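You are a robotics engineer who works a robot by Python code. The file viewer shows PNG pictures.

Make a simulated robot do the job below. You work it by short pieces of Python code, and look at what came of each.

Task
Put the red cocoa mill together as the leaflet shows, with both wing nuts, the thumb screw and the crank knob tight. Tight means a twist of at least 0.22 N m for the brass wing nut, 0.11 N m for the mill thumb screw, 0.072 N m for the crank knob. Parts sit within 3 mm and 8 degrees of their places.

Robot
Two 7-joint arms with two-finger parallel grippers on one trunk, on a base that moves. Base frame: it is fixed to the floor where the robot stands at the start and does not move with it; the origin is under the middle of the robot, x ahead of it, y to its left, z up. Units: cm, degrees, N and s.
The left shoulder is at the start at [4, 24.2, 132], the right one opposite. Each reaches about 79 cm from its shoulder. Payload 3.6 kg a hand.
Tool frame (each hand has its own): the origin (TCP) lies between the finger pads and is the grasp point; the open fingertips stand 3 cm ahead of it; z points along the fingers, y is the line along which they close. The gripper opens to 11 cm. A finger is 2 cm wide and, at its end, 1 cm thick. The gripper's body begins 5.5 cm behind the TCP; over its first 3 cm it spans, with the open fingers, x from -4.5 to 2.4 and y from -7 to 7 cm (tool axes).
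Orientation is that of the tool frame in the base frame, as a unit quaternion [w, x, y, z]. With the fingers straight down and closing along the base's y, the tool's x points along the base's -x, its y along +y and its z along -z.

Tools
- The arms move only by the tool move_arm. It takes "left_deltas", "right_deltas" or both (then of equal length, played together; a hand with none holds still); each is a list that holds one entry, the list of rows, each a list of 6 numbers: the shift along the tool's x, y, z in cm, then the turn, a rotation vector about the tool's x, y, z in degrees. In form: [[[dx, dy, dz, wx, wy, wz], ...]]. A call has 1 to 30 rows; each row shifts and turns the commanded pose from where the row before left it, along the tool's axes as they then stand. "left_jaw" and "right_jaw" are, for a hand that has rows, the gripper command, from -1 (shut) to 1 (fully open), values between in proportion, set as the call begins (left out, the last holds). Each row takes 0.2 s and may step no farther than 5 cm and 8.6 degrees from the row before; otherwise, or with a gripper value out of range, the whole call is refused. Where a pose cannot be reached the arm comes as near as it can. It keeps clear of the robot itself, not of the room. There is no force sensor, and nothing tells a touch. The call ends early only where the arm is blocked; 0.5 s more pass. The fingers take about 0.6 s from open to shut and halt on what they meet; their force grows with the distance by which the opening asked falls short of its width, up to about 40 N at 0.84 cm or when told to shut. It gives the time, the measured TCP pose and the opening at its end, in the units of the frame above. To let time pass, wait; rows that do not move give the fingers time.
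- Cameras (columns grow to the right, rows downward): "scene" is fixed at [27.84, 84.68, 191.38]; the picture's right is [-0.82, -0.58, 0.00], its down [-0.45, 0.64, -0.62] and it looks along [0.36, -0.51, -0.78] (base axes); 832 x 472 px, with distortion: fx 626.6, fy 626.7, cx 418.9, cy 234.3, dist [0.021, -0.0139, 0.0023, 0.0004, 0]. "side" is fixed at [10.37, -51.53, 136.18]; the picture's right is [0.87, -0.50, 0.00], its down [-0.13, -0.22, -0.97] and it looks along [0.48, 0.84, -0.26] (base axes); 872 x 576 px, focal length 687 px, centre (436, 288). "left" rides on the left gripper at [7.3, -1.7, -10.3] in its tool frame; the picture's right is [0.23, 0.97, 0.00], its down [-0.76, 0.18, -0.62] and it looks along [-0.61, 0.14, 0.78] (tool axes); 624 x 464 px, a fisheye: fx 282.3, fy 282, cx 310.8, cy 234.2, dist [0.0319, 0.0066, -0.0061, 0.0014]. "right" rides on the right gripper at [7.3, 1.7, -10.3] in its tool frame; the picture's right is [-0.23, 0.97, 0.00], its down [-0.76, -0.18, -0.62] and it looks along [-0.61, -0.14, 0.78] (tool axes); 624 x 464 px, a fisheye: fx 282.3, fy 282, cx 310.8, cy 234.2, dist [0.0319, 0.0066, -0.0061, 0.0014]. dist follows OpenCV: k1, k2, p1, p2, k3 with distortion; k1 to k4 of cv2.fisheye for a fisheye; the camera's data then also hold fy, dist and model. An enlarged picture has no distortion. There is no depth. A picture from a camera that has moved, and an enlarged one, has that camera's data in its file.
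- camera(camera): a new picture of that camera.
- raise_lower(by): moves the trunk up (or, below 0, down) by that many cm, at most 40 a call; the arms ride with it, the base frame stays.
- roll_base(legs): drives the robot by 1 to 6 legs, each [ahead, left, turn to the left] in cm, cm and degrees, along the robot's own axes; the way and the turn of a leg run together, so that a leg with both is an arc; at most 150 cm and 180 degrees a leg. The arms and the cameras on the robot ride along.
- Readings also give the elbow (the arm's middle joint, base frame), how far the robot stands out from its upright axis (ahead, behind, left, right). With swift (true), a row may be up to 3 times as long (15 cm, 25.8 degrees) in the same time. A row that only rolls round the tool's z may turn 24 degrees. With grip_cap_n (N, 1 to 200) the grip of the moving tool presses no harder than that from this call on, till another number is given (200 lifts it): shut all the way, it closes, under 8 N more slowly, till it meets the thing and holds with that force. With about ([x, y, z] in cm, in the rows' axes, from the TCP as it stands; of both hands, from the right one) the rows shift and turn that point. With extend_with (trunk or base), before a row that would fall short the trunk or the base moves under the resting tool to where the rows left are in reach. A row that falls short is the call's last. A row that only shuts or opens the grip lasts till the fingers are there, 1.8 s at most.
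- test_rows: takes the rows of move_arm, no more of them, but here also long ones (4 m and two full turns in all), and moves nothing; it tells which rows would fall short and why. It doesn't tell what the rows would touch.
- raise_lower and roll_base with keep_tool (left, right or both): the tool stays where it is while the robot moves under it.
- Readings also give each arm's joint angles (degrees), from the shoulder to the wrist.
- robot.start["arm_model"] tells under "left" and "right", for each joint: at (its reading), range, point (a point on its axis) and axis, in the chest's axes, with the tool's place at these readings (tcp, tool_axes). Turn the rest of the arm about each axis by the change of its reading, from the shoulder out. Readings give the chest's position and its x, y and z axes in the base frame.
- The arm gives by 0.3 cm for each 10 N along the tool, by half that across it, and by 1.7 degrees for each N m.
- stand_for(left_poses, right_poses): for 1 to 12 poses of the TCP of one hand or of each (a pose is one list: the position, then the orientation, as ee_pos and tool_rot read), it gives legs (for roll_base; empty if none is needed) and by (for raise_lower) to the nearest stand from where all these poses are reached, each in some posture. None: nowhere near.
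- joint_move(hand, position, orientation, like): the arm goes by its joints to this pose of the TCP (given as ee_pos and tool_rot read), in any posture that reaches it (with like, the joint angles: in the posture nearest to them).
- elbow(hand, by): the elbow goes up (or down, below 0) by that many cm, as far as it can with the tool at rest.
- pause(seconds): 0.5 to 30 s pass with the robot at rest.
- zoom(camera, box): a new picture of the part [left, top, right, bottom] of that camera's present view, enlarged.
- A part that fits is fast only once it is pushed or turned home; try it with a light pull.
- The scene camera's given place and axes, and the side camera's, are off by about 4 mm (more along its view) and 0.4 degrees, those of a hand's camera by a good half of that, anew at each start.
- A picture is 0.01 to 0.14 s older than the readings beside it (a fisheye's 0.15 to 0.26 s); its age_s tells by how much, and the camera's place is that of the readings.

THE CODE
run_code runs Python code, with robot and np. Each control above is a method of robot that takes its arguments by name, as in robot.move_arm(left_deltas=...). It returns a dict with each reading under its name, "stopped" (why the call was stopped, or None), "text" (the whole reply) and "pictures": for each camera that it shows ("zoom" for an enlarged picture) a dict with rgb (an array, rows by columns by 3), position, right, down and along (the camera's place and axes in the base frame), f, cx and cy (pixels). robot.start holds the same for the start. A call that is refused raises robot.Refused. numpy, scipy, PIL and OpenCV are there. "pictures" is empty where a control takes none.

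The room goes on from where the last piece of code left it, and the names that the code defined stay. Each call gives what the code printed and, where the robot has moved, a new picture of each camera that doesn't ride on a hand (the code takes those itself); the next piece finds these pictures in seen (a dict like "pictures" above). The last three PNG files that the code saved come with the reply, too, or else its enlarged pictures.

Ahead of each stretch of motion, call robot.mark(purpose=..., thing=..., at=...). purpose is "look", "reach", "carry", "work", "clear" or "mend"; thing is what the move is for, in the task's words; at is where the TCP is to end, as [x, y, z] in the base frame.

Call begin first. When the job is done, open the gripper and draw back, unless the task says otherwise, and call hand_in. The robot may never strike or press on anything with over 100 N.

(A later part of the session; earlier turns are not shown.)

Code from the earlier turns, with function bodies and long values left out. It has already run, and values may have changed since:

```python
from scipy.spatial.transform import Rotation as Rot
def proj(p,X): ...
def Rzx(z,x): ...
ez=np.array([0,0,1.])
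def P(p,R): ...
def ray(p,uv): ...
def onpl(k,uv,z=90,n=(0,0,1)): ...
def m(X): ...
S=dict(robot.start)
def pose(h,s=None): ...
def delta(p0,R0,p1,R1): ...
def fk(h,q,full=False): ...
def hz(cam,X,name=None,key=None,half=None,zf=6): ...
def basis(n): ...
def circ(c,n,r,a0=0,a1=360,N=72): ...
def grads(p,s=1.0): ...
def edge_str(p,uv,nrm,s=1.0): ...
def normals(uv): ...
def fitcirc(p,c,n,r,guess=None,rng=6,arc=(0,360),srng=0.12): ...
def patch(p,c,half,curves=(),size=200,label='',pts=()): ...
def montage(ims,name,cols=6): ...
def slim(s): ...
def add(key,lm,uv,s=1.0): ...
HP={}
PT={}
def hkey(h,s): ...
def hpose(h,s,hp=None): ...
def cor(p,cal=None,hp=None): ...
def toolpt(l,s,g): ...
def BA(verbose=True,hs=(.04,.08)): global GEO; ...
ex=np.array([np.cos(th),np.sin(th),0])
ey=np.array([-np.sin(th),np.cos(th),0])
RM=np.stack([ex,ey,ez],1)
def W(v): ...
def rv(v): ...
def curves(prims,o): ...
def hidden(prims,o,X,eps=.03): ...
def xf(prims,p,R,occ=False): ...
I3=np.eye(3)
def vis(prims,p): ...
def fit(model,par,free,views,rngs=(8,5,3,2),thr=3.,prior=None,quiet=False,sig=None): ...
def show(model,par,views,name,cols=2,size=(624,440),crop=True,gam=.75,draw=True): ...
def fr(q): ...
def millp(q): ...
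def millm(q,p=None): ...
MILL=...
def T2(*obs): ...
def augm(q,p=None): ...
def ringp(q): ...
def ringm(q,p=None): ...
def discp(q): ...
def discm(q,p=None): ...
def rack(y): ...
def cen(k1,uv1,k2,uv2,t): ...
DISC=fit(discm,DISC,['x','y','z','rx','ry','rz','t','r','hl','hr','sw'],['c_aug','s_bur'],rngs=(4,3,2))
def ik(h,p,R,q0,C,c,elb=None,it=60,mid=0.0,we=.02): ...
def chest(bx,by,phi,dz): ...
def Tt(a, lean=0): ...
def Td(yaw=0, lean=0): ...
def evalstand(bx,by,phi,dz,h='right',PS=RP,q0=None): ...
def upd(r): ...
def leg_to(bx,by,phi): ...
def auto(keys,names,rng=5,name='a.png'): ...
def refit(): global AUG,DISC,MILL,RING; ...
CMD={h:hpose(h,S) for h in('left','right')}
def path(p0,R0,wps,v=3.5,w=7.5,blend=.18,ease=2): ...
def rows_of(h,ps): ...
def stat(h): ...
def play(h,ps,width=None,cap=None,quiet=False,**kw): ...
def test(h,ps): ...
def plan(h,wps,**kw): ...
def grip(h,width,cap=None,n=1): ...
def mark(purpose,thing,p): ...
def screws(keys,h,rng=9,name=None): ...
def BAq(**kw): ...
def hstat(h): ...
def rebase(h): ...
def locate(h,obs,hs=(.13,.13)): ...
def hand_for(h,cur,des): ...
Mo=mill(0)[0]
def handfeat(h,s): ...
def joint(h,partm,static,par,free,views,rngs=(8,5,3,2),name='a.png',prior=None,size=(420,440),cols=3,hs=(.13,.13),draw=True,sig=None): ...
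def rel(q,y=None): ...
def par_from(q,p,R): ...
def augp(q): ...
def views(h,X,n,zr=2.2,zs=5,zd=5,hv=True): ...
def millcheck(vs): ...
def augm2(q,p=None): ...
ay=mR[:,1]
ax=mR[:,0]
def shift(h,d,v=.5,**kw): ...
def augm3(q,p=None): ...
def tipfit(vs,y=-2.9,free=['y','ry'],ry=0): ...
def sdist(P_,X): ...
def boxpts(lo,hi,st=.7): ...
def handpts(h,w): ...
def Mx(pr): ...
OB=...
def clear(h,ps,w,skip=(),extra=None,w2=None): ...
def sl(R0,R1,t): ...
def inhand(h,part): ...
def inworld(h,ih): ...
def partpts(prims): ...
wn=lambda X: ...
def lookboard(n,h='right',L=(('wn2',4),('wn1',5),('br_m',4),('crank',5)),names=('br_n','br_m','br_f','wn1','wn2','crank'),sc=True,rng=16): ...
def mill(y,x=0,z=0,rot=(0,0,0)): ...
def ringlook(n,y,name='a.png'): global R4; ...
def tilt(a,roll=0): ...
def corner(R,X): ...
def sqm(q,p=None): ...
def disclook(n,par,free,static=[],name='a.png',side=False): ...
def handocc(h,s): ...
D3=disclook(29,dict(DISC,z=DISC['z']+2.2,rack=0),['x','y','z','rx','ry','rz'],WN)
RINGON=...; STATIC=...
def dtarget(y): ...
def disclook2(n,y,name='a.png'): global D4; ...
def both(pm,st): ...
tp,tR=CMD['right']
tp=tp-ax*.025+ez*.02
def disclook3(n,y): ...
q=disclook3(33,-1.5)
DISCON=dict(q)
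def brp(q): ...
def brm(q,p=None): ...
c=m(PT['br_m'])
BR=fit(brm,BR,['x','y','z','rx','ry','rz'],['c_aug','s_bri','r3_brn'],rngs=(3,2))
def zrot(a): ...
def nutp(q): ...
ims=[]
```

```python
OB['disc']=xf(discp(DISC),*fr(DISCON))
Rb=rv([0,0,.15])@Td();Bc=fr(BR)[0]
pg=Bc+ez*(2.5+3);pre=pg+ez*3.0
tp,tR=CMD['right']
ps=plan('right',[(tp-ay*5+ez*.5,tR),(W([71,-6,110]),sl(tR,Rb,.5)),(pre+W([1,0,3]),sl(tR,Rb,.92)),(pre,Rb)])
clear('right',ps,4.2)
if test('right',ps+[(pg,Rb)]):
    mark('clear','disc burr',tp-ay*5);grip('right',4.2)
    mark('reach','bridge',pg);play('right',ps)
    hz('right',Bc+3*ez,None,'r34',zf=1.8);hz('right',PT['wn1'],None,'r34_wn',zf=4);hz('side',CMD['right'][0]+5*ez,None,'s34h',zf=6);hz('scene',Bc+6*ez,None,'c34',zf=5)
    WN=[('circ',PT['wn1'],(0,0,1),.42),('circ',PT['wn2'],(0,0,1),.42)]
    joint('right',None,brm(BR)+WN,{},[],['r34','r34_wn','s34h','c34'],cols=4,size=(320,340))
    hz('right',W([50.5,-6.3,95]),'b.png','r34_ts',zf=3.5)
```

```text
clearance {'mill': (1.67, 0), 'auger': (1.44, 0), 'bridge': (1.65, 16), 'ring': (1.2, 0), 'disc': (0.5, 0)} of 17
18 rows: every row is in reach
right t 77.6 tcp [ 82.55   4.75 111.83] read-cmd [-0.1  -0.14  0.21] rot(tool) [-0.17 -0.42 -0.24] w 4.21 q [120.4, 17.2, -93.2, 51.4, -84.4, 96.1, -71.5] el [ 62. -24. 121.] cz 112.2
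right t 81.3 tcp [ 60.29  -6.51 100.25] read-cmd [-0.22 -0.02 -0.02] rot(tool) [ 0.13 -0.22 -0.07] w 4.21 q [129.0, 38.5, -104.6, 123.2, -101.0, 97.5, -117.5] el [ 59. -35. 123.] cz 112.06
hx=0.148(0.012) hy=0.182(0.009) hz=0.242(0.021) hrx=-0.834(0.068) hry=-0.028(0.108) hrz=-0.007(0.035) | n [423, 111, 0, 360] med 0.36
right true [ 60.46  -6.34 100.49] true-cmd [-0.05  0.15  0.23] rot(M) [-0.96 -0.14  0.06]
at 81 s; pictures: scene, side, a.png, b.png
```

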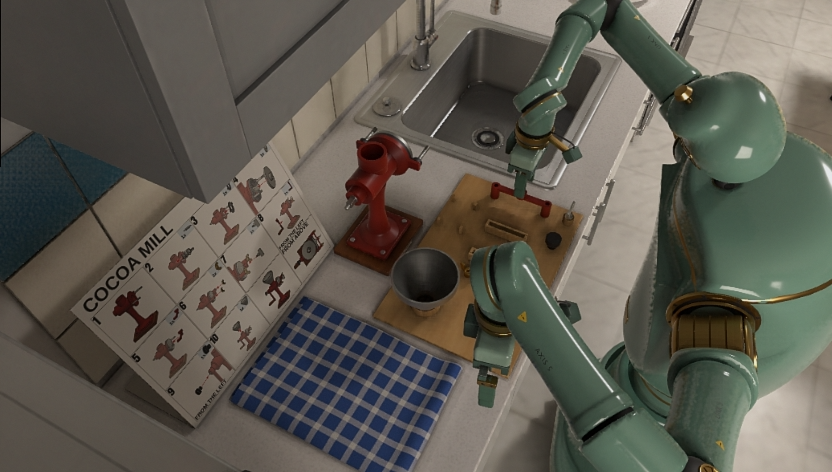

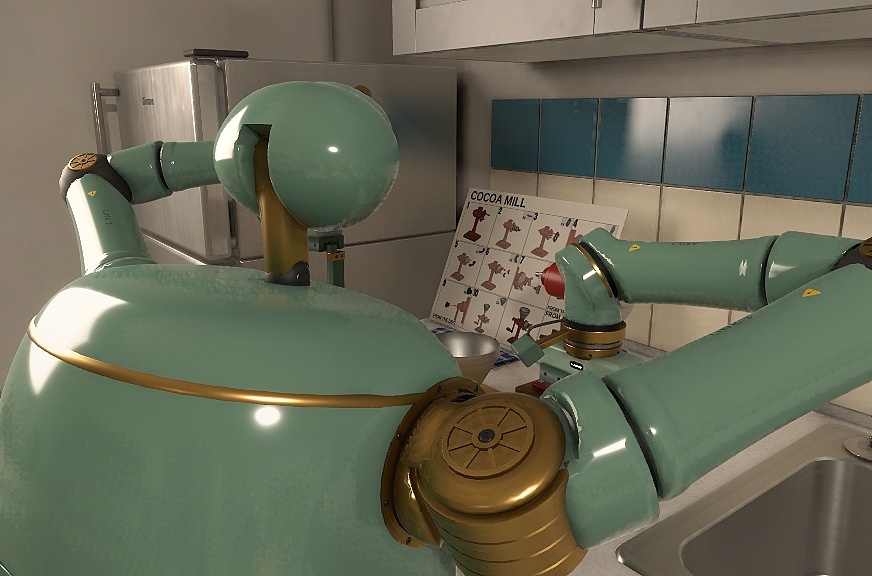

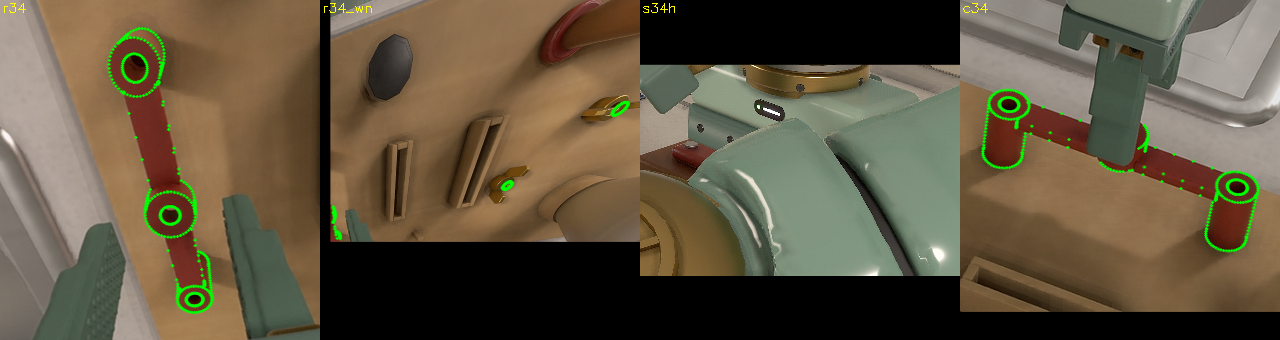

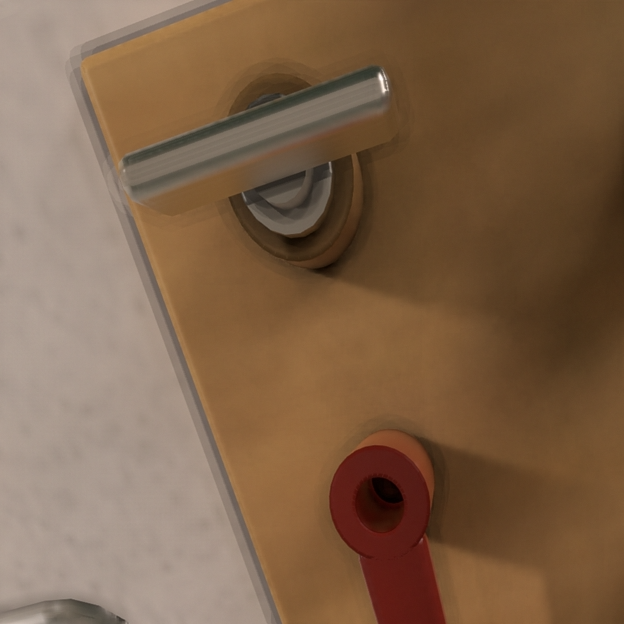

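```python
HP.pop(hkey('right',S))
ob=lookboard(34,L=(('wn2',4),('br_m',3),('crank',5)),sc=False)
```

```text
res [ 0.  -0.1  0.3  0.   0.2 -0.2 -0.2  0.3 -0.   0.  -0.1  0.2  1.1  0.7  1.8  0.3 -0.1 -0.8] sd [0.02 0.02 0.04 0.1  0.12 0.05]
right true [ 60.44  -6.43 100.48] true-cmd [-0.07  0.06  0.21] rot(M) [-0.09 -0.24 -0.04]
at 81 s; pictures: x.png
```

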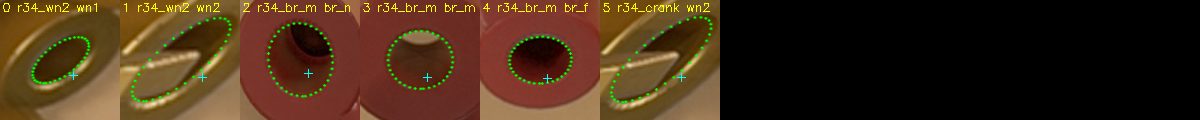

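```python
rebase('right')
play('right',plan('right',[(pg,Rb)],v=1.2),width=3.4)
ob=lookboard(35,L=(('wn2',4),('br_m',3)),sc=False)
IH=inhand('right',fr(BR));print(IH);BPTS=partpts(brp(BR))@IH[1].T+IH[0]
tp,tR=hand_for('right',fr(BR),mill(-6.0));p0,R0=CMD['right']
ps=plan('right',[(p0+ez*5,R0),(W([72,-7,107]),sl(R0,tR,.55)),(tp-ay*2.5-ax*2,tR),(tp,tR)],v=2.5,w=7)
clear('right',ps,2.2,skip=['bridge'],extra=BPTS);test('right',ps+[(tp+ay*5.3,tR)])
C=np.array(S['chest axes']).T;c=np.array(S['chest position']);q=S['right_joint angles']
for p_,R_ in ps:
    q,e,pts=ik('right',p_,R_,q,C,c,it=15)
    print(q.round(0),round(e,2),m(pts[3]).round(0))
```

```text
right t 82.8 tcp [60.47 -6.66 97.17] read-cmd [-0.04 -0.17 -0.1 ] rot(tool) [ 0.24 -0.1   0.05] w 3.4 q [125.3, 38.5, -106.7, 124.3, -104.6, 94.1, -114.8] el [ 59. -35. 121.] cz 112.06
res [-0.1 -0.1  0.2 -0.7 -0.   0.8 -0.9  0.9 -0.2 -0.2 -0.3 -0.1] sd [0.04 0.02 0.04 0.11 0.13 0.1 ]
right true [60.38 -6.53 97.15] true-cmd [-0.13 -0.03 -0.12] rot(M) [-0.26 -0.13 -0.06]
(array([-0.12 ,  0.059,  5.384]), array([[-1.   ,  0.004,  0.   ],
       [ 0.001,  0.005,  1.   ],
       [ 0.004,  1.   , -0.005]]))
clearance {'counter': (1.75, 0), 'board': (0.5, 0), 'mill': (1.0, 18), 'thumb': (2.4, 0)} of 19
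20 rows: every row is in reach
[ 126.   38. -106.  123. -103.   95. -116.] 0.0 [ 59. -35. 122.]
[ 128.   38. -105.  123. -102.   97. -117.] 0.0 [ 59. -35. 122.]
[ 130.   39. -104.  122.  -99.   99. -120.] 0.0 [ 58. -36. 123.]
[ 130.   42. -102.  120.  -98.   96. -122.] 0.0 [ 58. -37. 123.]
[ 127.   46. -100.  119.  -96.   92. -125.] 0.0 [ 57. -39. 121.]
[ 125.   50.  -97.  117.  -94.   88. -128.] 0.0 [ 57. -41. 120.]
[ 122.   53.  -95.  115.  -91.   83. -131.] 0.0 [ 56. -42. 119.]
[ 119.   55.  -92.  113.  -87.   78. -134.] 0.0 [ 56. -43. 117.]
[ 116.   57.  -90.  110.  -83.   74. -138.] 0.0 [ 55. -44. 116.]
[ 112.   59.  -87.  107.  -77.   70. -143.] 0.0 [ 55. -44. 115.]
[ 108.   59.  -85.  104.  -71.   66. -148.] 0.0 [ 55. -44. 114.]
[ 104.   59.  -82.  101.  -65.   62. -153.] 0.0 [ 55. -44. 113.]
[  99.   58.  -78.   98.  -58.   59. -159.] 0.0 [ 55. -44. 111.]
[  95.   57.  -75.   94.  -52.   58. -165.] 0.0 [ 56. -43. 110.]
[  90.   55.  -71.   90.  -46.   57. -172.] 0.02 [ 56. -43. 108.]
[  80.   50.  -57.   86.  -50.   60. -172.] 0.71 [ 57. -41. 105.]
[  74.   44.  -47.   81.  -56.   64. -172.] 0.78 [ 58. -38. 102.]
[  73.   39.  -43.   78.  -61.   67. -172.] 0.55 [ 58. -36. 101.]
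[  73.   37.  -41.   76.  -64.   68. -172.] 0.41 [ 59. -35. 101.]
at 83 s; pictures: scene, side, x.png
```

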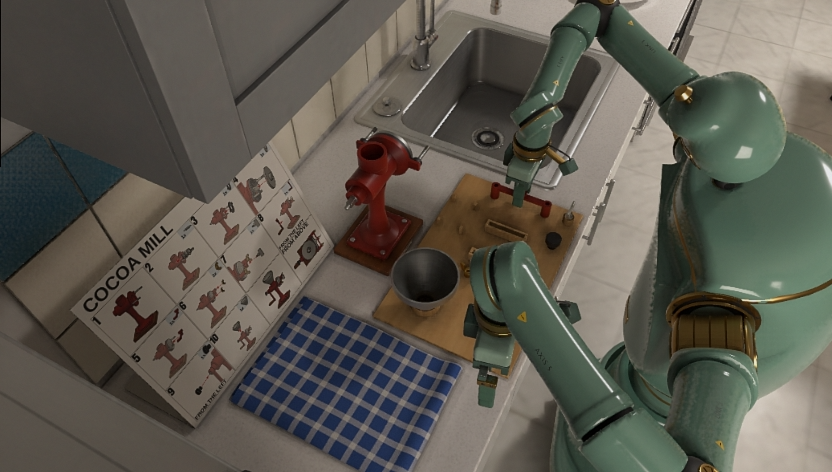

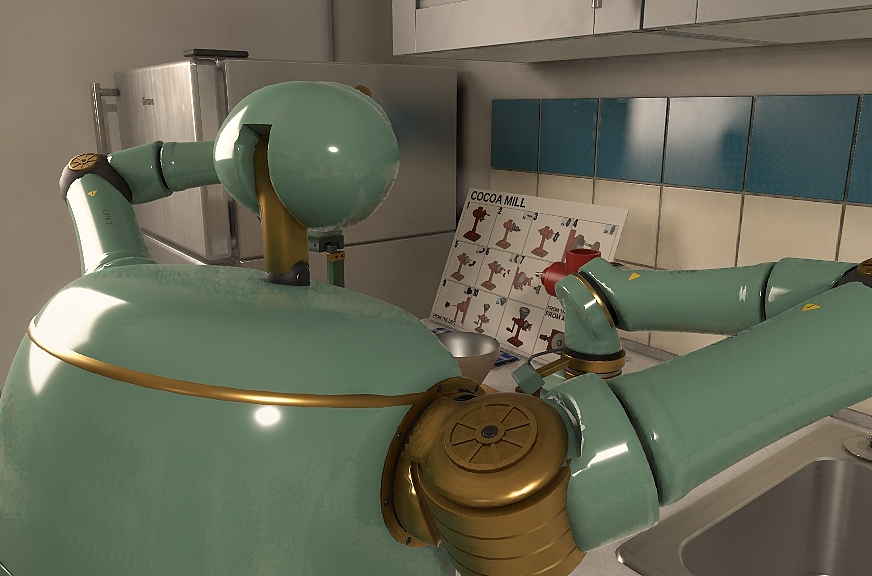

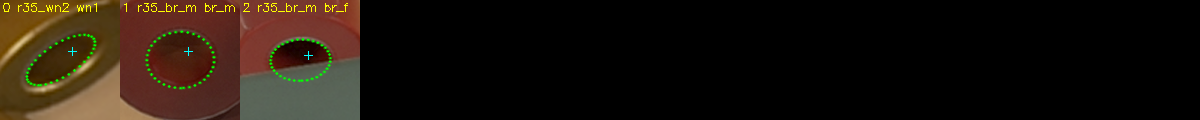

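```python
def brt(y,x=0,z=0): return mill(y,x,z,rot=(0,180,0))
tp,tR=hand_for('right',fr(BR),brt(-6.0))
Rm=Tt(45)
ps=plan('right',[(p0+ez*4,R0),(W([70,-7,107]),Rm),(tp-ay*3-ax*2,sl(Rm,tR,.95)),(tp,tR)],v=2.5,w=8)
clear('right',ps,2.2,skip=['bridge'],extra=BPTS)
def simq(h,ps,every=3):
    C=np.array(S['chest axes']).T;c=np.array(S['chest position']);q=S[h+'_joint angles']
    for i,(p_,R_) in enumerate(ps):
        q,e,pts=ik(h,p_,R_,q,C,c,it=12)
        if i%every==0 or i==len(ps)-1: print(i,q.round(0),round(e,2),m(pts[3]).round(0))
simq('right',ps,5)
if test('right',ps+[(tp+ay*5.3,tR)]):
    grip('right',0,n=3);mark('carry','bridge',tp+ay*5.2);del OB['bridge']
    play('right',ps)
    vs=views('right',Mo-6*ey,36,zr=1.8,zs=6,zd=6,hv=False)
    def STATIC(): return millm(MILL)+xf(ringp(RINGON)[3:],*fr(RINGON))+xf(discp(DISC)[:2],*fr(DISCON))+xf([('cyl',(0,-.8,0),(0,0,0),4.3)],*mill(0),True)
    def parR(q,p,R,base):
        q=dict(q);q['x'],q['y'],q['z']=[float(a) for a in m(p)];q['base']=base;q['rx'],q['ry'],q['rz']=[float(a) for a in np.degrees(Rot.from_matrix(RM.T@R@base.T).as_rotvec())];return q
    def fr(q): return W([q['x'],q['y'],q['z']]),RM@rv([q.get('rx',0),q.get('ry',0),q.get('rz',0)])@q.get('base',I3)
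    def rel(q,y=None):
        p,R=fr(q);R=R@q.get('base',I3).T;mp,mR=mill(0);print('in mill frame',(mR.T@(p-mp)).round(3),'rot',np.degrees(Rot.from_matrix(mR.T@R).as_rotvec()).round(2))
    F180=rv([0,180,0])
    B2=fit(both(brm,STATIC()),parR(BR,*brt(-6),F180),['x','y','z','rx','ry','rz'],['c36','s36'],rngs=(10,6,3,2));rel(B2)
    show(both(brm,STATIC()),B2,['c36','s36','r36'],'a.png',cols=3,size=(420,380))
```

```text
clearance {'counter': (1.76, 0), 'board': (0.51, 0), 'mill': (1.0, 29), 'thumb': (2.4, 0)} of 30
0 [ 126.   38. -106.  123. -103.   95. -116.] 0.0 [ 59. -35. 122.]
5 [ 125.   45. -100.  115.  -92.   96. -107.] 0.0 [ 58. -38. 121.]
10 [118.  53. -93. 109. -83.  85. -81.] 0.0 [ 56. -42. 117.]
15 [113.  59. -88. 107. -75.  70. -50.] 0.0 [ 55. -44. 115.]
20 [104.  55. -84.  91. -53.  72. -41.] 0.0 [ 57. -42. 113.]
25 [ 96.  52. -80.  82. -33.  65. -22.] 0.0 [ 57. -41. 110.]
29 [ 94.  46. -79.  76. -25.  57. -11.] 0.0 [ 59. -38. 109.]
16 rows: every row is in reach
right t 83.7 tcp [60.48 -6.66 97.12] read-cmd [-0.03 -0.17 -0.15] rot(tool) [0.44 0.26 0.05] w 1.99 q [125.2, 38.3, -106.8, 124.0, -104.3, 94.4, -115.2] el [ 59. -35. 121.] cz 112.06
right t 90.3 tcp [ 82.54  -2.65 109.66] read-cmd [-0.04  0.07 -0.27] rot(tool) [-0.27 -0.29  0.17] w 1.99 q [92.9, 46.0, -78.8, 76.1, -25.4, 57.9, -11.3] el [ 59. -38. 109.] cz 112.24
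x=82.733(0.008) y=2.807(0.007) z=109.666(0.012) rx=0.385(0.227) ry=2.508(0.091) rz=-1.211(0.083) | n [157, 94] med 0.69
in mill frame [ 0.179 -5.969 -0.265] rot [ 0.39  2.39 -1.37]
at 90 s; pictures: scene, side, a.png
```

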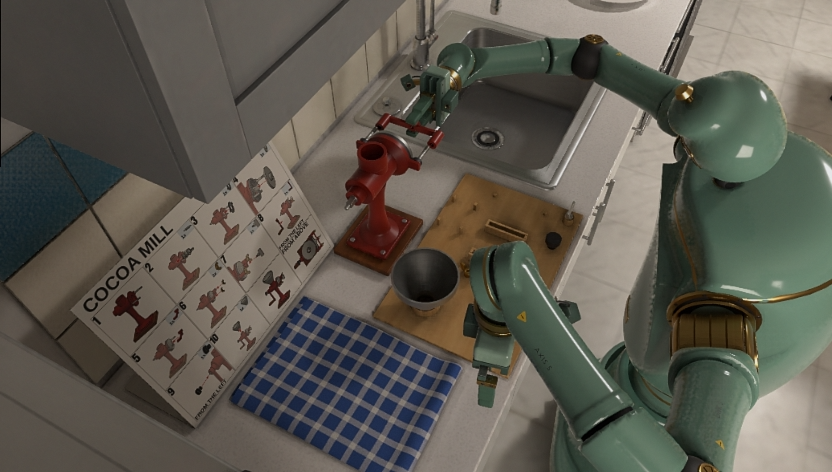

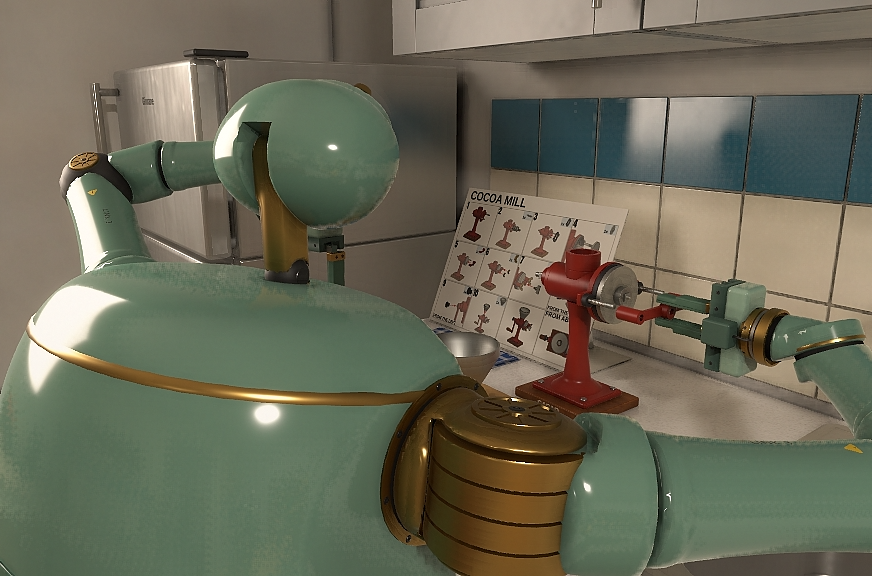

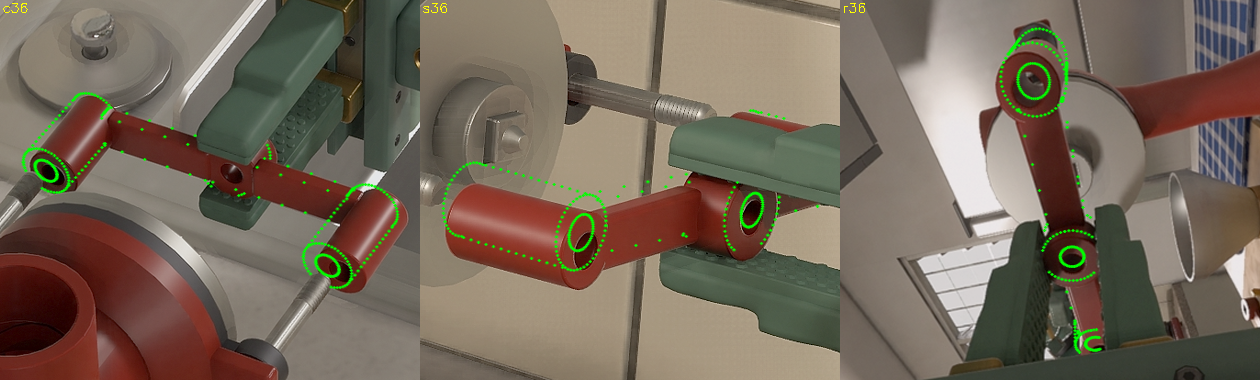

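```python
for r0 in(-1.5,-3):
    B2=fit(both(brm,STATIC()),parR(BR,*mill(-6,z=-.25,rot=(0,180+r0,0)),F180),['x','y','z','rx','ry','rz'],['c36','s36'],rngs=(10,6,3,2));rel(B2)
B3=joint('right',brm,STATIC(),B2,['x','y','z','rx','ry','rz'],['c36','s36','r36'],size=(420,380),hs=(.06,.04),rngs=(6,4,2));rel(B3);print(inhand('right',fr(B3)))
```

```text
x=82.395(0.004) y=2.674(0.004) z=109.460(0.007) rx=-0.680(0.118) ry=0.441(0.045) rz=0.887(0.047) | n [316, 223] med 0.31
in mill frame [-0.159 -6.101 -0.471] rot [-0.68  0.32  0.73]
x=82.394(0.004) y=2.673(0.004) z=109.460(0.007) rx=-0.678(0.117) ry=0.442(0.045) rz=0.880(0.047) | n [317, 222] med 0.29
in mill frame [-0.16  -6.102 -0.471] rot [-0.68  0.33  0.72]
x=82.394(0.004) y=2.672(0.004) z=109.460(0.006) rx=-0.668(0.105) ry=0.451(0.039) rz=0.872(0.044) hx=-0.048(0.010) hy=0.109(0.016) hz=-0.161(0.010) hrx=0.157(0.076) hry=0.004(0.038) hrz=0.418(0.075) | n [659, 685, 490] med 0.47
right true [ 82.51  -2.54 109.5 ] true-cmd [-0.07  0.19 -0.43] rot(M) [-0.12  0.15  0.71]
in mill frame [-0.16  -6.103 -0.471] rot [-0.67  0.33  0.71]
(array([-0.026,  0.032,  5.21 ]), array([[-1.   ,  0.001, -0.004],
       [-0.004,  0.01 ,  1.   ],
       [ 0.001,  1.   , -0.01 ]]))
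at 90 s; pictures: a.png
```

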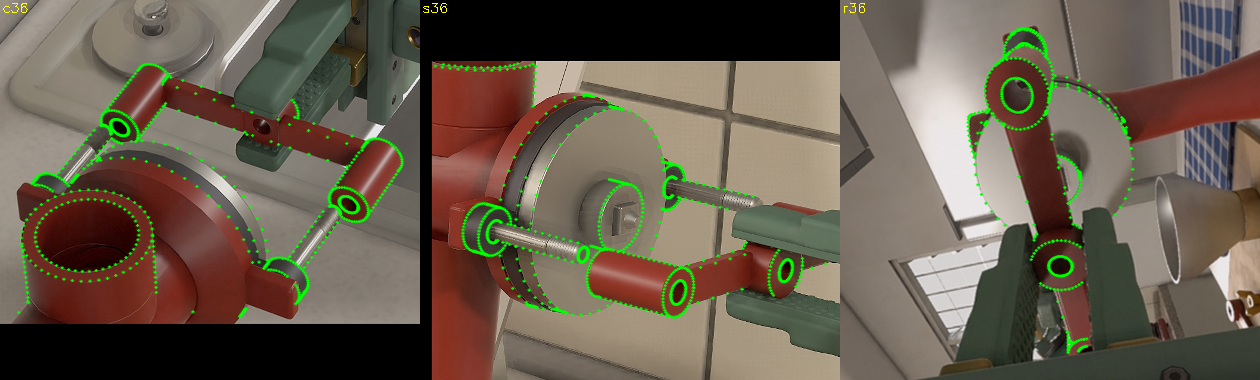

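```python
tp,tR=hand_for('right',fr(B3),brt(-5.4))
play('right',plan('right',[(tp,tR)],v=.3,ease=1))
def brlook(n,y,name='a.png'):
    global B3
    hz('scene',Mo+(y-1)*ey,None,f'c{n}',zf=6);hz('side',Mo+(y-1)*ey,None,f's{n}',zf=6)
    B3=fit(both(brm,STATIC()),parR(BR,*brt(y),F180),['x','y','z','rx','ry','rz'],[f'c{n}',f's{n}'],rngs=(8,5,3,2));rel(B3)
    show(both(brm,STATIC()),B3,[f'c{n}',f's{n}'],name,size=(500,340))
brlook(37,-5.4)
```

```text
right t 91.5 tcp [ 82.68  -2.16 110.07] read-cmd [ 0.02 -0.13 -0.26] rot(tool) [-0.06 -0.27  0.37] w 1.99 q [92.8, 45.4, -78.2, 76.4, -24.7, 55.8, -10.6] el [ 59. -38. 109.] cz 112.24
x=82.644(0.004) y=3.261(0.004) z=109.977(0.006) rx=-0.021(0.105) ry=0.418(0.041) rz=0.053(0.047) | n [310, 237] med 0.34
in mill frame [ 0.09  -5.515  0.046] rot [-0.02  0.3  -0.11]
at 91 s; pictures: scene, side, a.png
```

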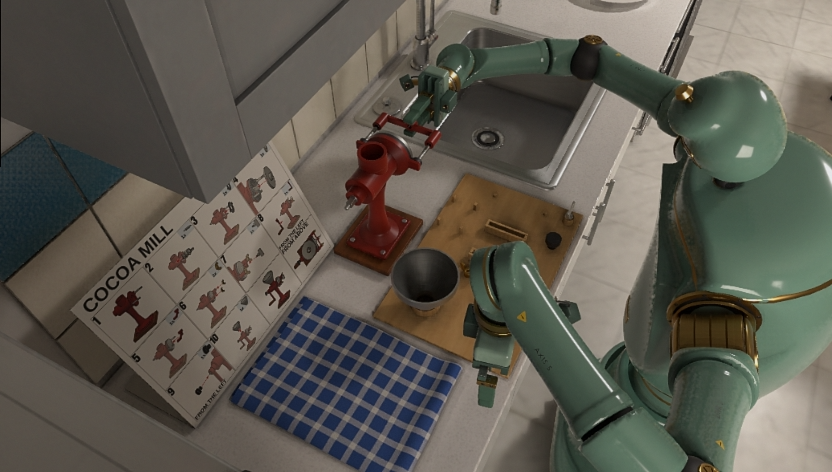

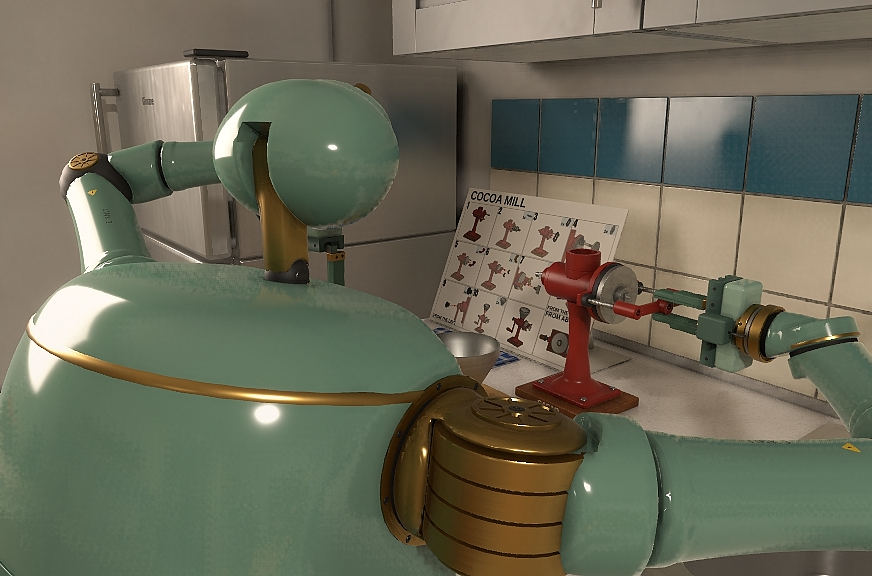

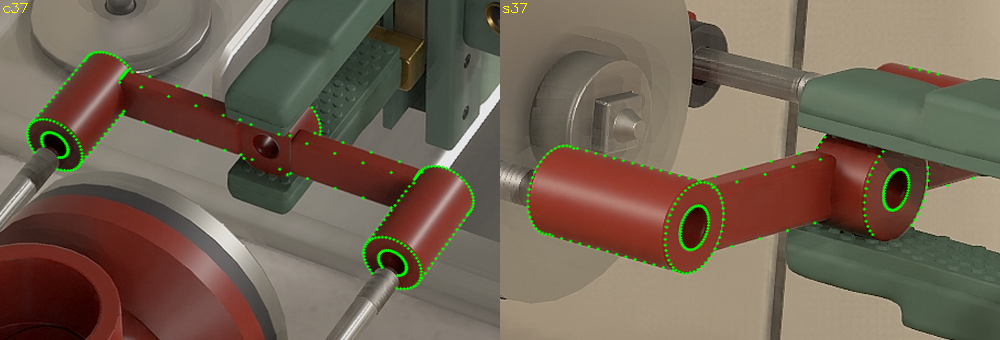

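```python
mark('work','bridge',CMD['right'][0]+ay*4.7)
tp,tR=hand_for('right',fr(B3),brt(-5.4))
play('right',[(tp,tR)]+[(tp+ay*a,tR) for a in(.15,.3,.5,.7,.9)])
brlook(38,-4.55)
```

```text
right t 93.0 tcp [ 82.47  -1.01 110.1 ] read-cmd [-0.11  0.01 -0.19] rot(tool) [-0.1  -0.16  0.34] w 1.99 q [92.6, 44.2, -78.0, 76.6, -24.6, 54.3, -10.4] el [ 60. -37. 109.] cz 112.24
x=82.551(0.005) y=4.329(0.004) z=109.951(0.006) rx=0.421(0.120) ry=-0.040(0.042) rz=0.015(0.049) | n [273, 236] med 0.44
in mill frame [ 0.001 -4.447  0.02 ] rot [ 0.42 -0.16 -0.14]
at 93 s; pictures: scene, side, a.png
```

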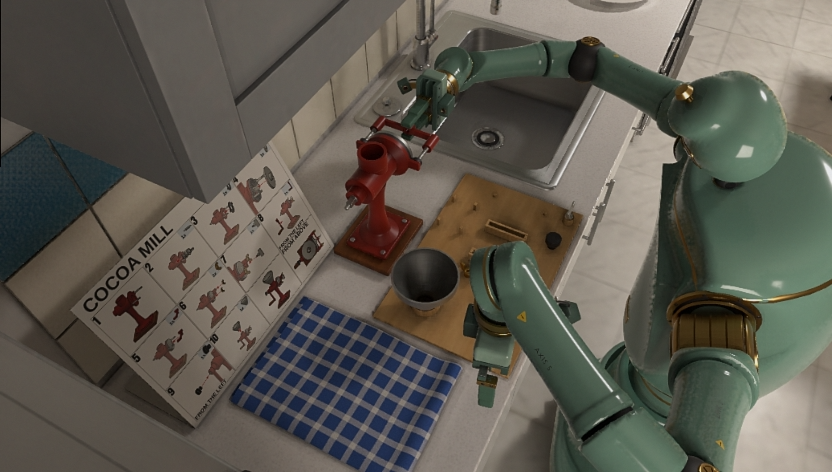

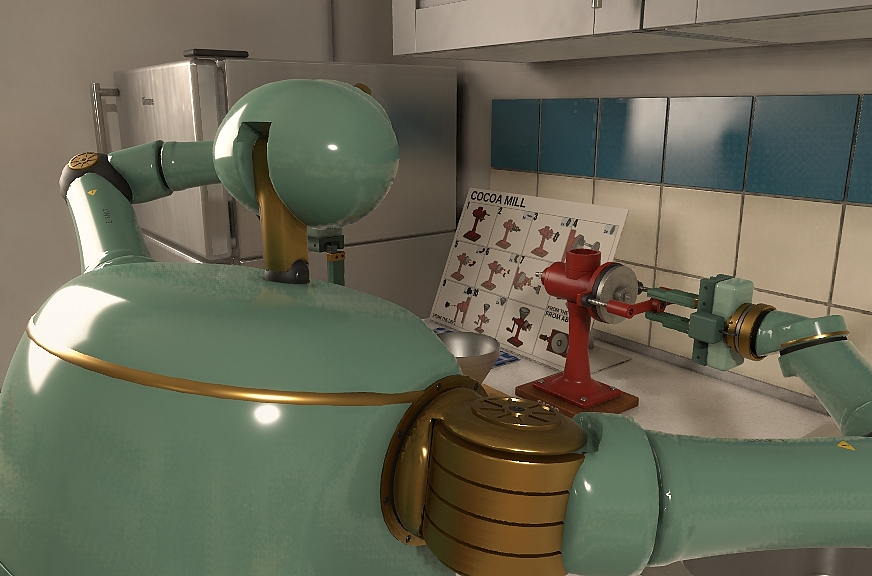

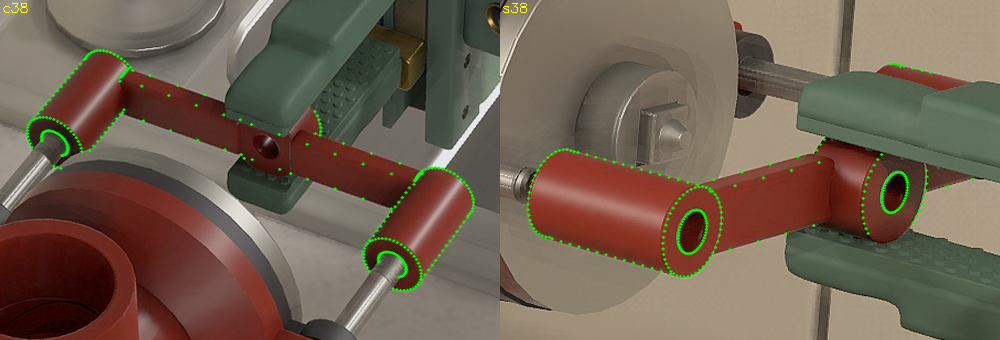

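```python
shift('right',ay*3.85,v=.4)
brlook(39,-.85)
hz('right',Mo-4*ey+5.6*ex,'b.png','r39',zf=3)
```

```text
right t 95.5 tcp [ 82.6    2.65 110.1 ] read-cmd [ 0.03 -0.19 -0.19] rot(tool) [-0.09 -0.16  0.51] w 1.99 q [94.9, 39.7, -80.8, 75.3, -21.9, 50.2, -9.9] el [ 61. -35. 109.] cz 111.99
x=82.595(0.006) y=7.968(0.006) z=110.007(0.009) rx=0.158(0.156) ry=0.005(0.050) rz=-0.129(0.079) | n [157, 215] med 0.45
in mill frame [ 0.055 -0.808  0.077] rot [ 0.16 -0.11 -0.29]
at 96 s; pictures: scene, side, a.png, b.png
```

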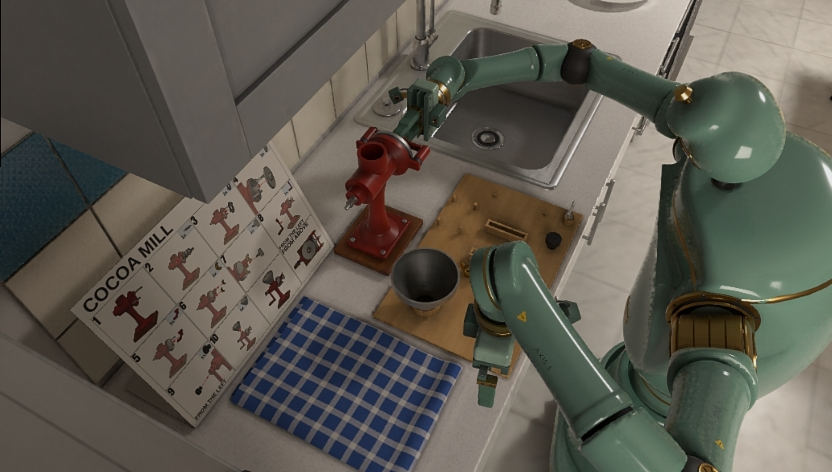

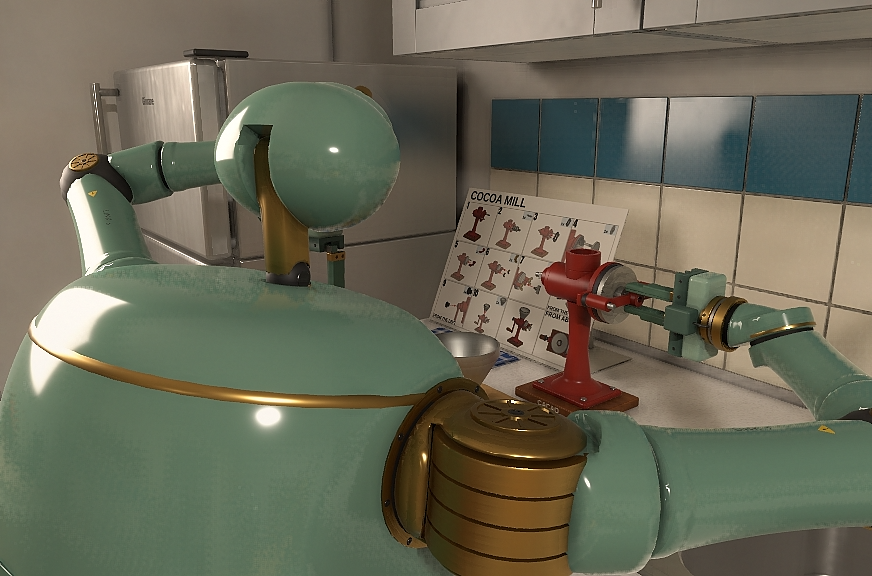

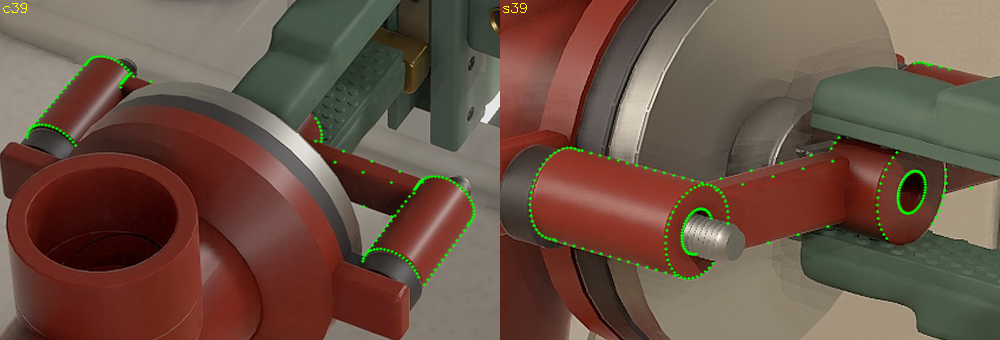

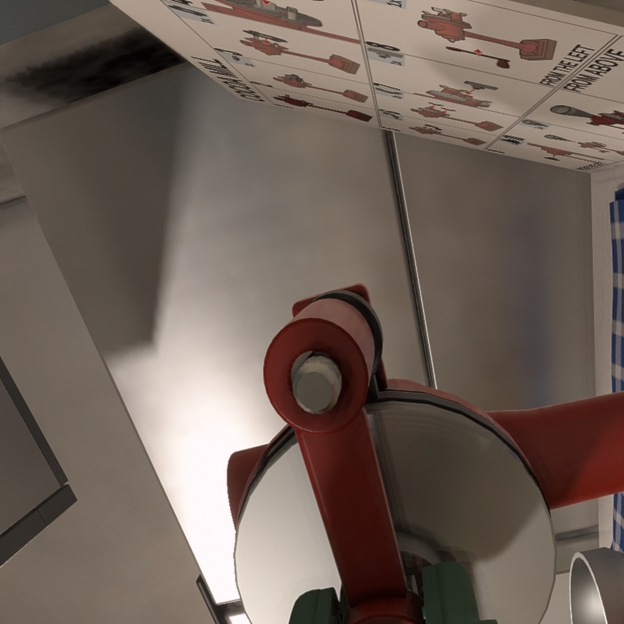

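```python
BRON=parR(BR,*mill(-.8,z=-.05,rot=(0,180,0)),F180)
print('rim',T2(('c_all',(355,282)),('s_crank',(564,94))))
def hopm(q,p=None):
    c=W([q['x'],q['y'],q['z']]);return [('poly',circ(c,ez,q['r'],N=90)),('poly',circ(c,ez,q['ri'],N=90))]
c=T2(('c_all',(355,282)),('s_crank',(564,94)))[0]
HOP=dict(x=c[0],y=c[1],z=c[2],r=5.6,ri=5.3)
HOP=fit(hopm,HOP,['x','y','z','r','ri'],['c_all','s_crank','l0_all','r0_all'],rngs=(8,5,3,2))
show(hopm,HOP,['c_all','s_crank','l0_all','r0_all'],'a.png',cols=4,size=(320,280))
def wingpoly(q): return [(q['r']-.05,q['z0']),(q['x1'],q['z1']),(q['x2'],q['z2']),(q['x3'],q['zt']),(q['x4'],q['zt']),(q['r']-.05,q['z5'])]
def nutp(q):
    # local y: toward the seat (origin on the seat face); wings along x
    pr=[('cyl',(0,-q['h'],0),(0,0,0),q['r']),('circ',(0,-q['h'],0),(0,1,0),.42),('circ',(0,0,0),(0,1,0),.42)]
    P_=wingpoly(q)
    for s in(1,-1):
        for t in(1,-1):
            pr+=[('seg',(s*P_[i][0],-P_[i][1],t*q['t']/2),(s*P_[i+1][0],-P_[i+1][1],t*q['t']/2)) for i in range(5)]
        pr.append(('box',(s*1.35,-1.2,0),(.36,.72,q['t']/2),rv([0,0,s*28]),''))
    return pr
def nutm(q,p=None): return xf(nutp(q),*fr(q))
UP=rv([-90,0,0])
c=m(PT['wn1']);N1=dict(x=c[0],y=c[1],z=91.77,rx=0,ry=0,rz=10,base=UP,r=.85,h=1.06,t=.36,z0=.1,x1=1.5,z1=.5,x2=2.05,z2=1.6,x3=1.8,zt=2.05,x4=1.25,z5=1.0)
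print(T2(('c_ring',(105,256)),('s_bur',(366,217))))
c=m(PT['wn2']);N2=dict(N1,x=c[0],y=c[1],rz=85)
show(nutm,N1,['c_ring','s_bur','r28_wn','r2_wn'],'b.png',cols=4,size=(320,300));show(nutm,N2,['c_crank','r17_wn2','l1_wn','r2_wn'],'c.png',cols=4,size=(320,300))
```

```text
rim (array([ 66.875,  24.42 , 100.852]), [0.24, 0.24])
x=67.129(0.011) y=24.232(0.012) z=101.131(0.009) r=5.790(0.009) ri=5.788(0.009) | n [166, 159, 178, 167] med 0.52
(array([64.163, 14.078, 93.836]), [0.02, 0.02])
at 96 s; pictures: a.png, b.png, c.png
```

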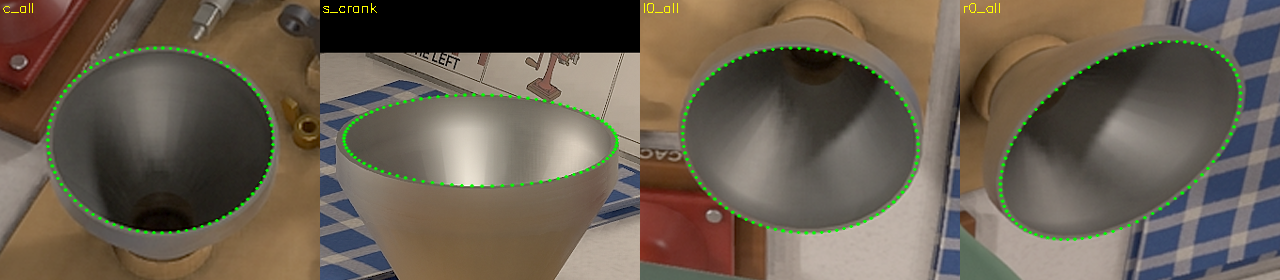

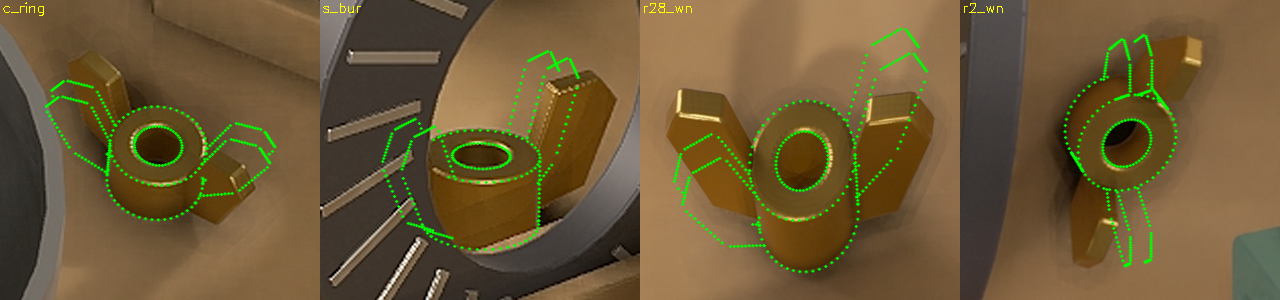

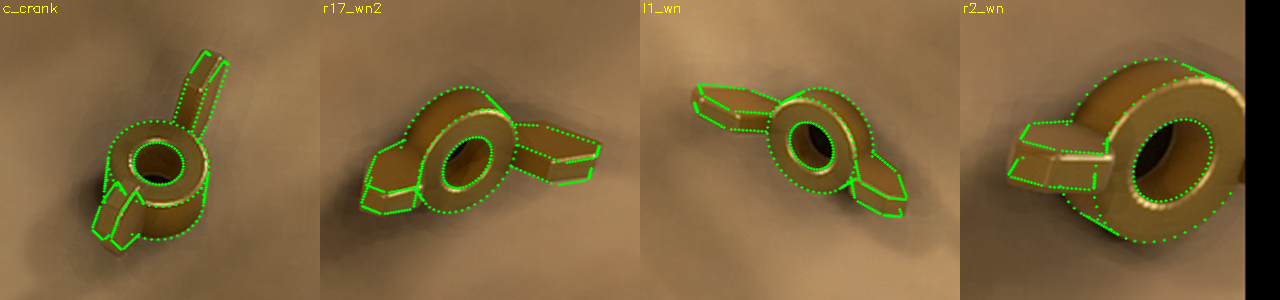

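```python
N1['rz']=-19
v1=['c_ring','r28_wn','r2_wn','r17_wn1','l1_wn','r1_wn'];v2=['c_crank','r17_wn2','l1_wn','r1_wn','r20_wn2']
N1=fit(nutm,N1,['x','y','rz'],v1,rngs=(6,4,2))
N1=fit(nutm,N1,['x','y','rz','r','h','t','z0','x1','z1','x2','z2','x3','zt','x4'],v1,rngs=(5,3,2),prior={k:.1 for k in['z0','x1','z1','x2','z2','x3','zt','x4']})
N2=dict(N1,x=N2['x'],y=N2['y'],rz=84);N2=fit(nutm,N2,['x','y','rz'],v2,rngs=(6,4,2))
show(nutm,N1,v1[:4],'a.png',cols=4,size=(320,300))
OB['hopper']=Mx([('cyl',(67.13,24.23,91.7),(67.13,24.23,94),2.9),('cyl',(67.13,24.23,94),(67.13,24.23,97),4.3),('cyl',(67.13,24.23,97),(67.13,24.23,99),5.4),('cyl',(67.13,24.23,99),(67.13,24.23,101.15),6.1)])
OB['bridge']=xf(brp(BR),*fr(BRON));OB['n1']=xf(nutp(N1),*fr(N1));OB['n2']=xf(nutp(N2),*fr(N2))
def nutgrasp(N,flip=0): 
    R=Td(N['rz']-90+flip);return fr(N)[0]+ez*(3+.85),R
pg,Rg=nutgrasp(N1);print(m(pg),m(Rg[:,0]),m(Rg[:,1]))
pre=pg+ez*3
tp,tR=CMD['right']
ps=plan('right',[(tp-ay*5,tR),(W([70,-1,108]),sl(tR,Rg,.5)),(pre+W([0,-2.5,4]),sl(tR,Rg,.92)),(pre,Rg)])
clear('right',ps,3.4,w2=5.2);test('right',ps+[(pg,Rg)]);simq('right',ps,5)
sv_=CMD['right'];CMD['right']=ps[-1];clear('right',plan('right',[(pg,Rg)]),5.2);CMD['right']=sv_
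```

```text
x=62.679(0.002) y=14.549(0.002) rz=-17.669(0.089) | n [261, 222, 259, 224, 281, 290] med 0.49
x=62.673(0.002) y=14.551(0.002) rz=-17.702(0.073) r=0.847(0.002) h=1.070(0.004) t=0.344(0.005) z0=0.130(0.013) x1=1.575(0.013) z1=0.404(0.017) x2=2.074(0.007) z2=1.667(0.013) x3=1.828(0.013) zt=2.021(0.006) x4=1.133(0.009) | n [286, 273, 283, 253, 290, 294] med 0.45
x=57.419(0.002) y=20.601(0.002) rz=86.588(0.085) | n [294, 284, 298, 296, 282] med 0.38
[62.673 14.551 95.62 ] [0.304 0.953 0.   ] [ 0.953 -0.304  0.   ]
clearance {'board': (3.87, 18), 'mill': (1.69, 5), 'auger': (0.91, 0), 'racks': (2.93, 18), 'hopper': (3.23, 18), 'n1': (1.87, 18), 'n2': (3.54, 18), 'ring': (2.64, 0), 'disc': (0.9, 0), 'bridge': (0.18, 0)} of 19
20 rows: every row is in reach
0 [ 95.  41. -81.  76. -22.  51. -10.] 0.0 [ 60. -36. 109.]
5 [107.  47. -90.  84. -40.  65. -12.] 0.0 [ 59. -39. 113.]
10 [ 123.   40. -101.   95.  -62.   75.  -10.] 0.0 [ 59. -36. 120.]
15 [ 132.   10. -109.   90.  -76.   82.   -8.] 0.0 [ 59. -20. 126.]
18 [ 131.   -4. -114.   82.  -81.   85.  -11.] 0.0 [ 58. -13. 125.]
clearance {'counter': (2.12, 0), 'board': (0.87, 0), 'racks': (1.93, 0), 'hopper': (2.09, 0), 'crank': (3.02, 0), 'n1': (0.6, 0), 'n2': (2.79, 0)} of 1
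at 96 s; pictures: scene, side, a.png
```

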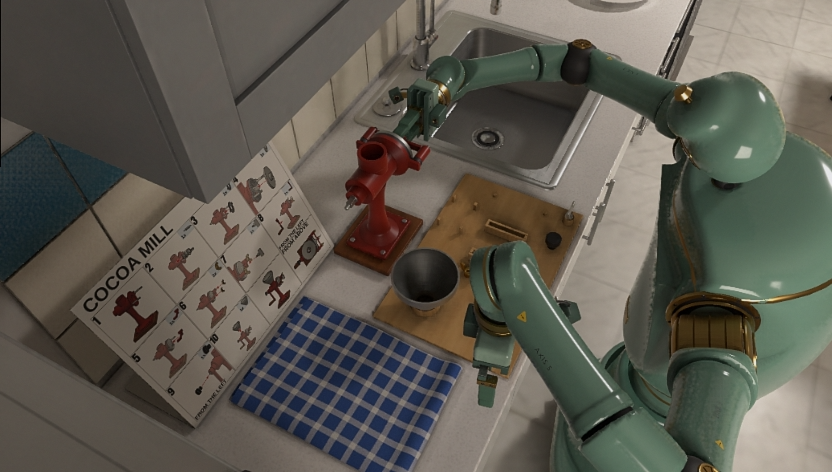

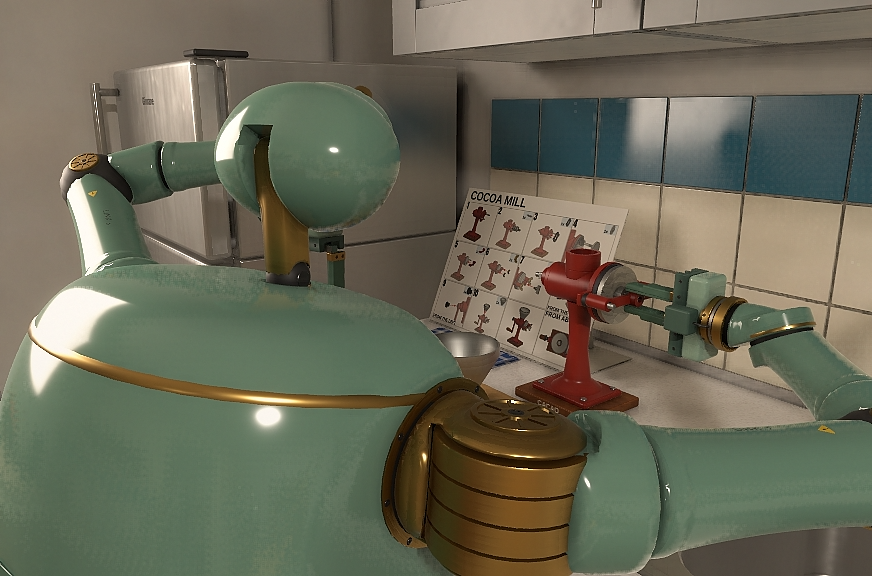

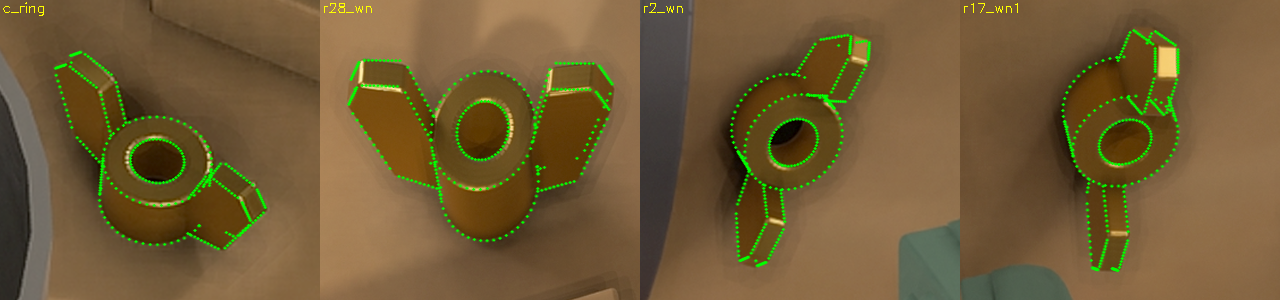

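```python
mark('clear','bridge',tp-ay*5);grip('right',5.2)
mark('reach','brass wing nut',pg);play('right',ps)
def nutlook(n,N,others,name='a.png',free=[]):
    X=fr(N)[0];hz('right',X+ez*1,None,f'r{n}',zf=4);ks=[f'r{n}']
    hz('scene',CMD['right'][0]-5*CMD['right'][1][:,2],None,f'c{n}h',zf=6);ks.append(f'c{n}h')
    for l in others:
        try: hz('right',PT[l],None,f'r{n}_{l}',zf=4);ks.append(f'r{n}_{l}')
        except robot.Refused: pass
    st=[('poly',circ(PT['crank'],ez,1.5,N=48))]+hopm(HOP)[:1]+(nutm(N2) if N is not N2 and 'n2' in OB else [])
    return joint('right',nutm,st,N,free,ks,name=name,cols=4,size=(320,300),hs=(.06,.04),rngs=(14,8,4,2))
nutlook(40,N1,['wn2','crank']);print(inhand('right',fr(N1)))
```

```text
right t 96.3 tcp [ 82.59   2.87 110.13] read-cmd [ 0.02  0.03 -0.16] rot(tool) [-0.09 -0.16  0.51] w 5.18 q [94.9, 39.7, -80.8, 75.5, -21.8, 49.9, -9.7] el [ 60. -35. 109.] cz 111.99
right t 100.5 tcp [62.6  14.45 98.38] read-cmd [-0.07 -0.1  -0.24] rot(tool) [ 0.31 -0.19  0.04] w 5.18 q [130.3, -3.3, -113.5, 82.4, -81.9, 85.6, -11.1] el [ 59. -13. 125.] cz 111.91
hx=-0.015(0.005) hy=0.044(0.007) hz=-0.009(0.009) hrx=-0.183(0.046) hry=0.313(0.041) hrz=0.092(0.030) | n [277, 187, 132, 211] med 0.50
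right true [62.59 14.5  98.37] true-cmd [-0.08 -0.06 -0.25] rot(M) [-0.23  0.69  0.06]
(array([0.126, 0.127, 6.6  ]), array([[-0.001,  0.007,  1.   ],
       [ 1.   ,  0.01 ,  0.001],
       [-0.01 ,  1.   , -0.007]]))
at 100 s; pictures: scene, side, a.png
```

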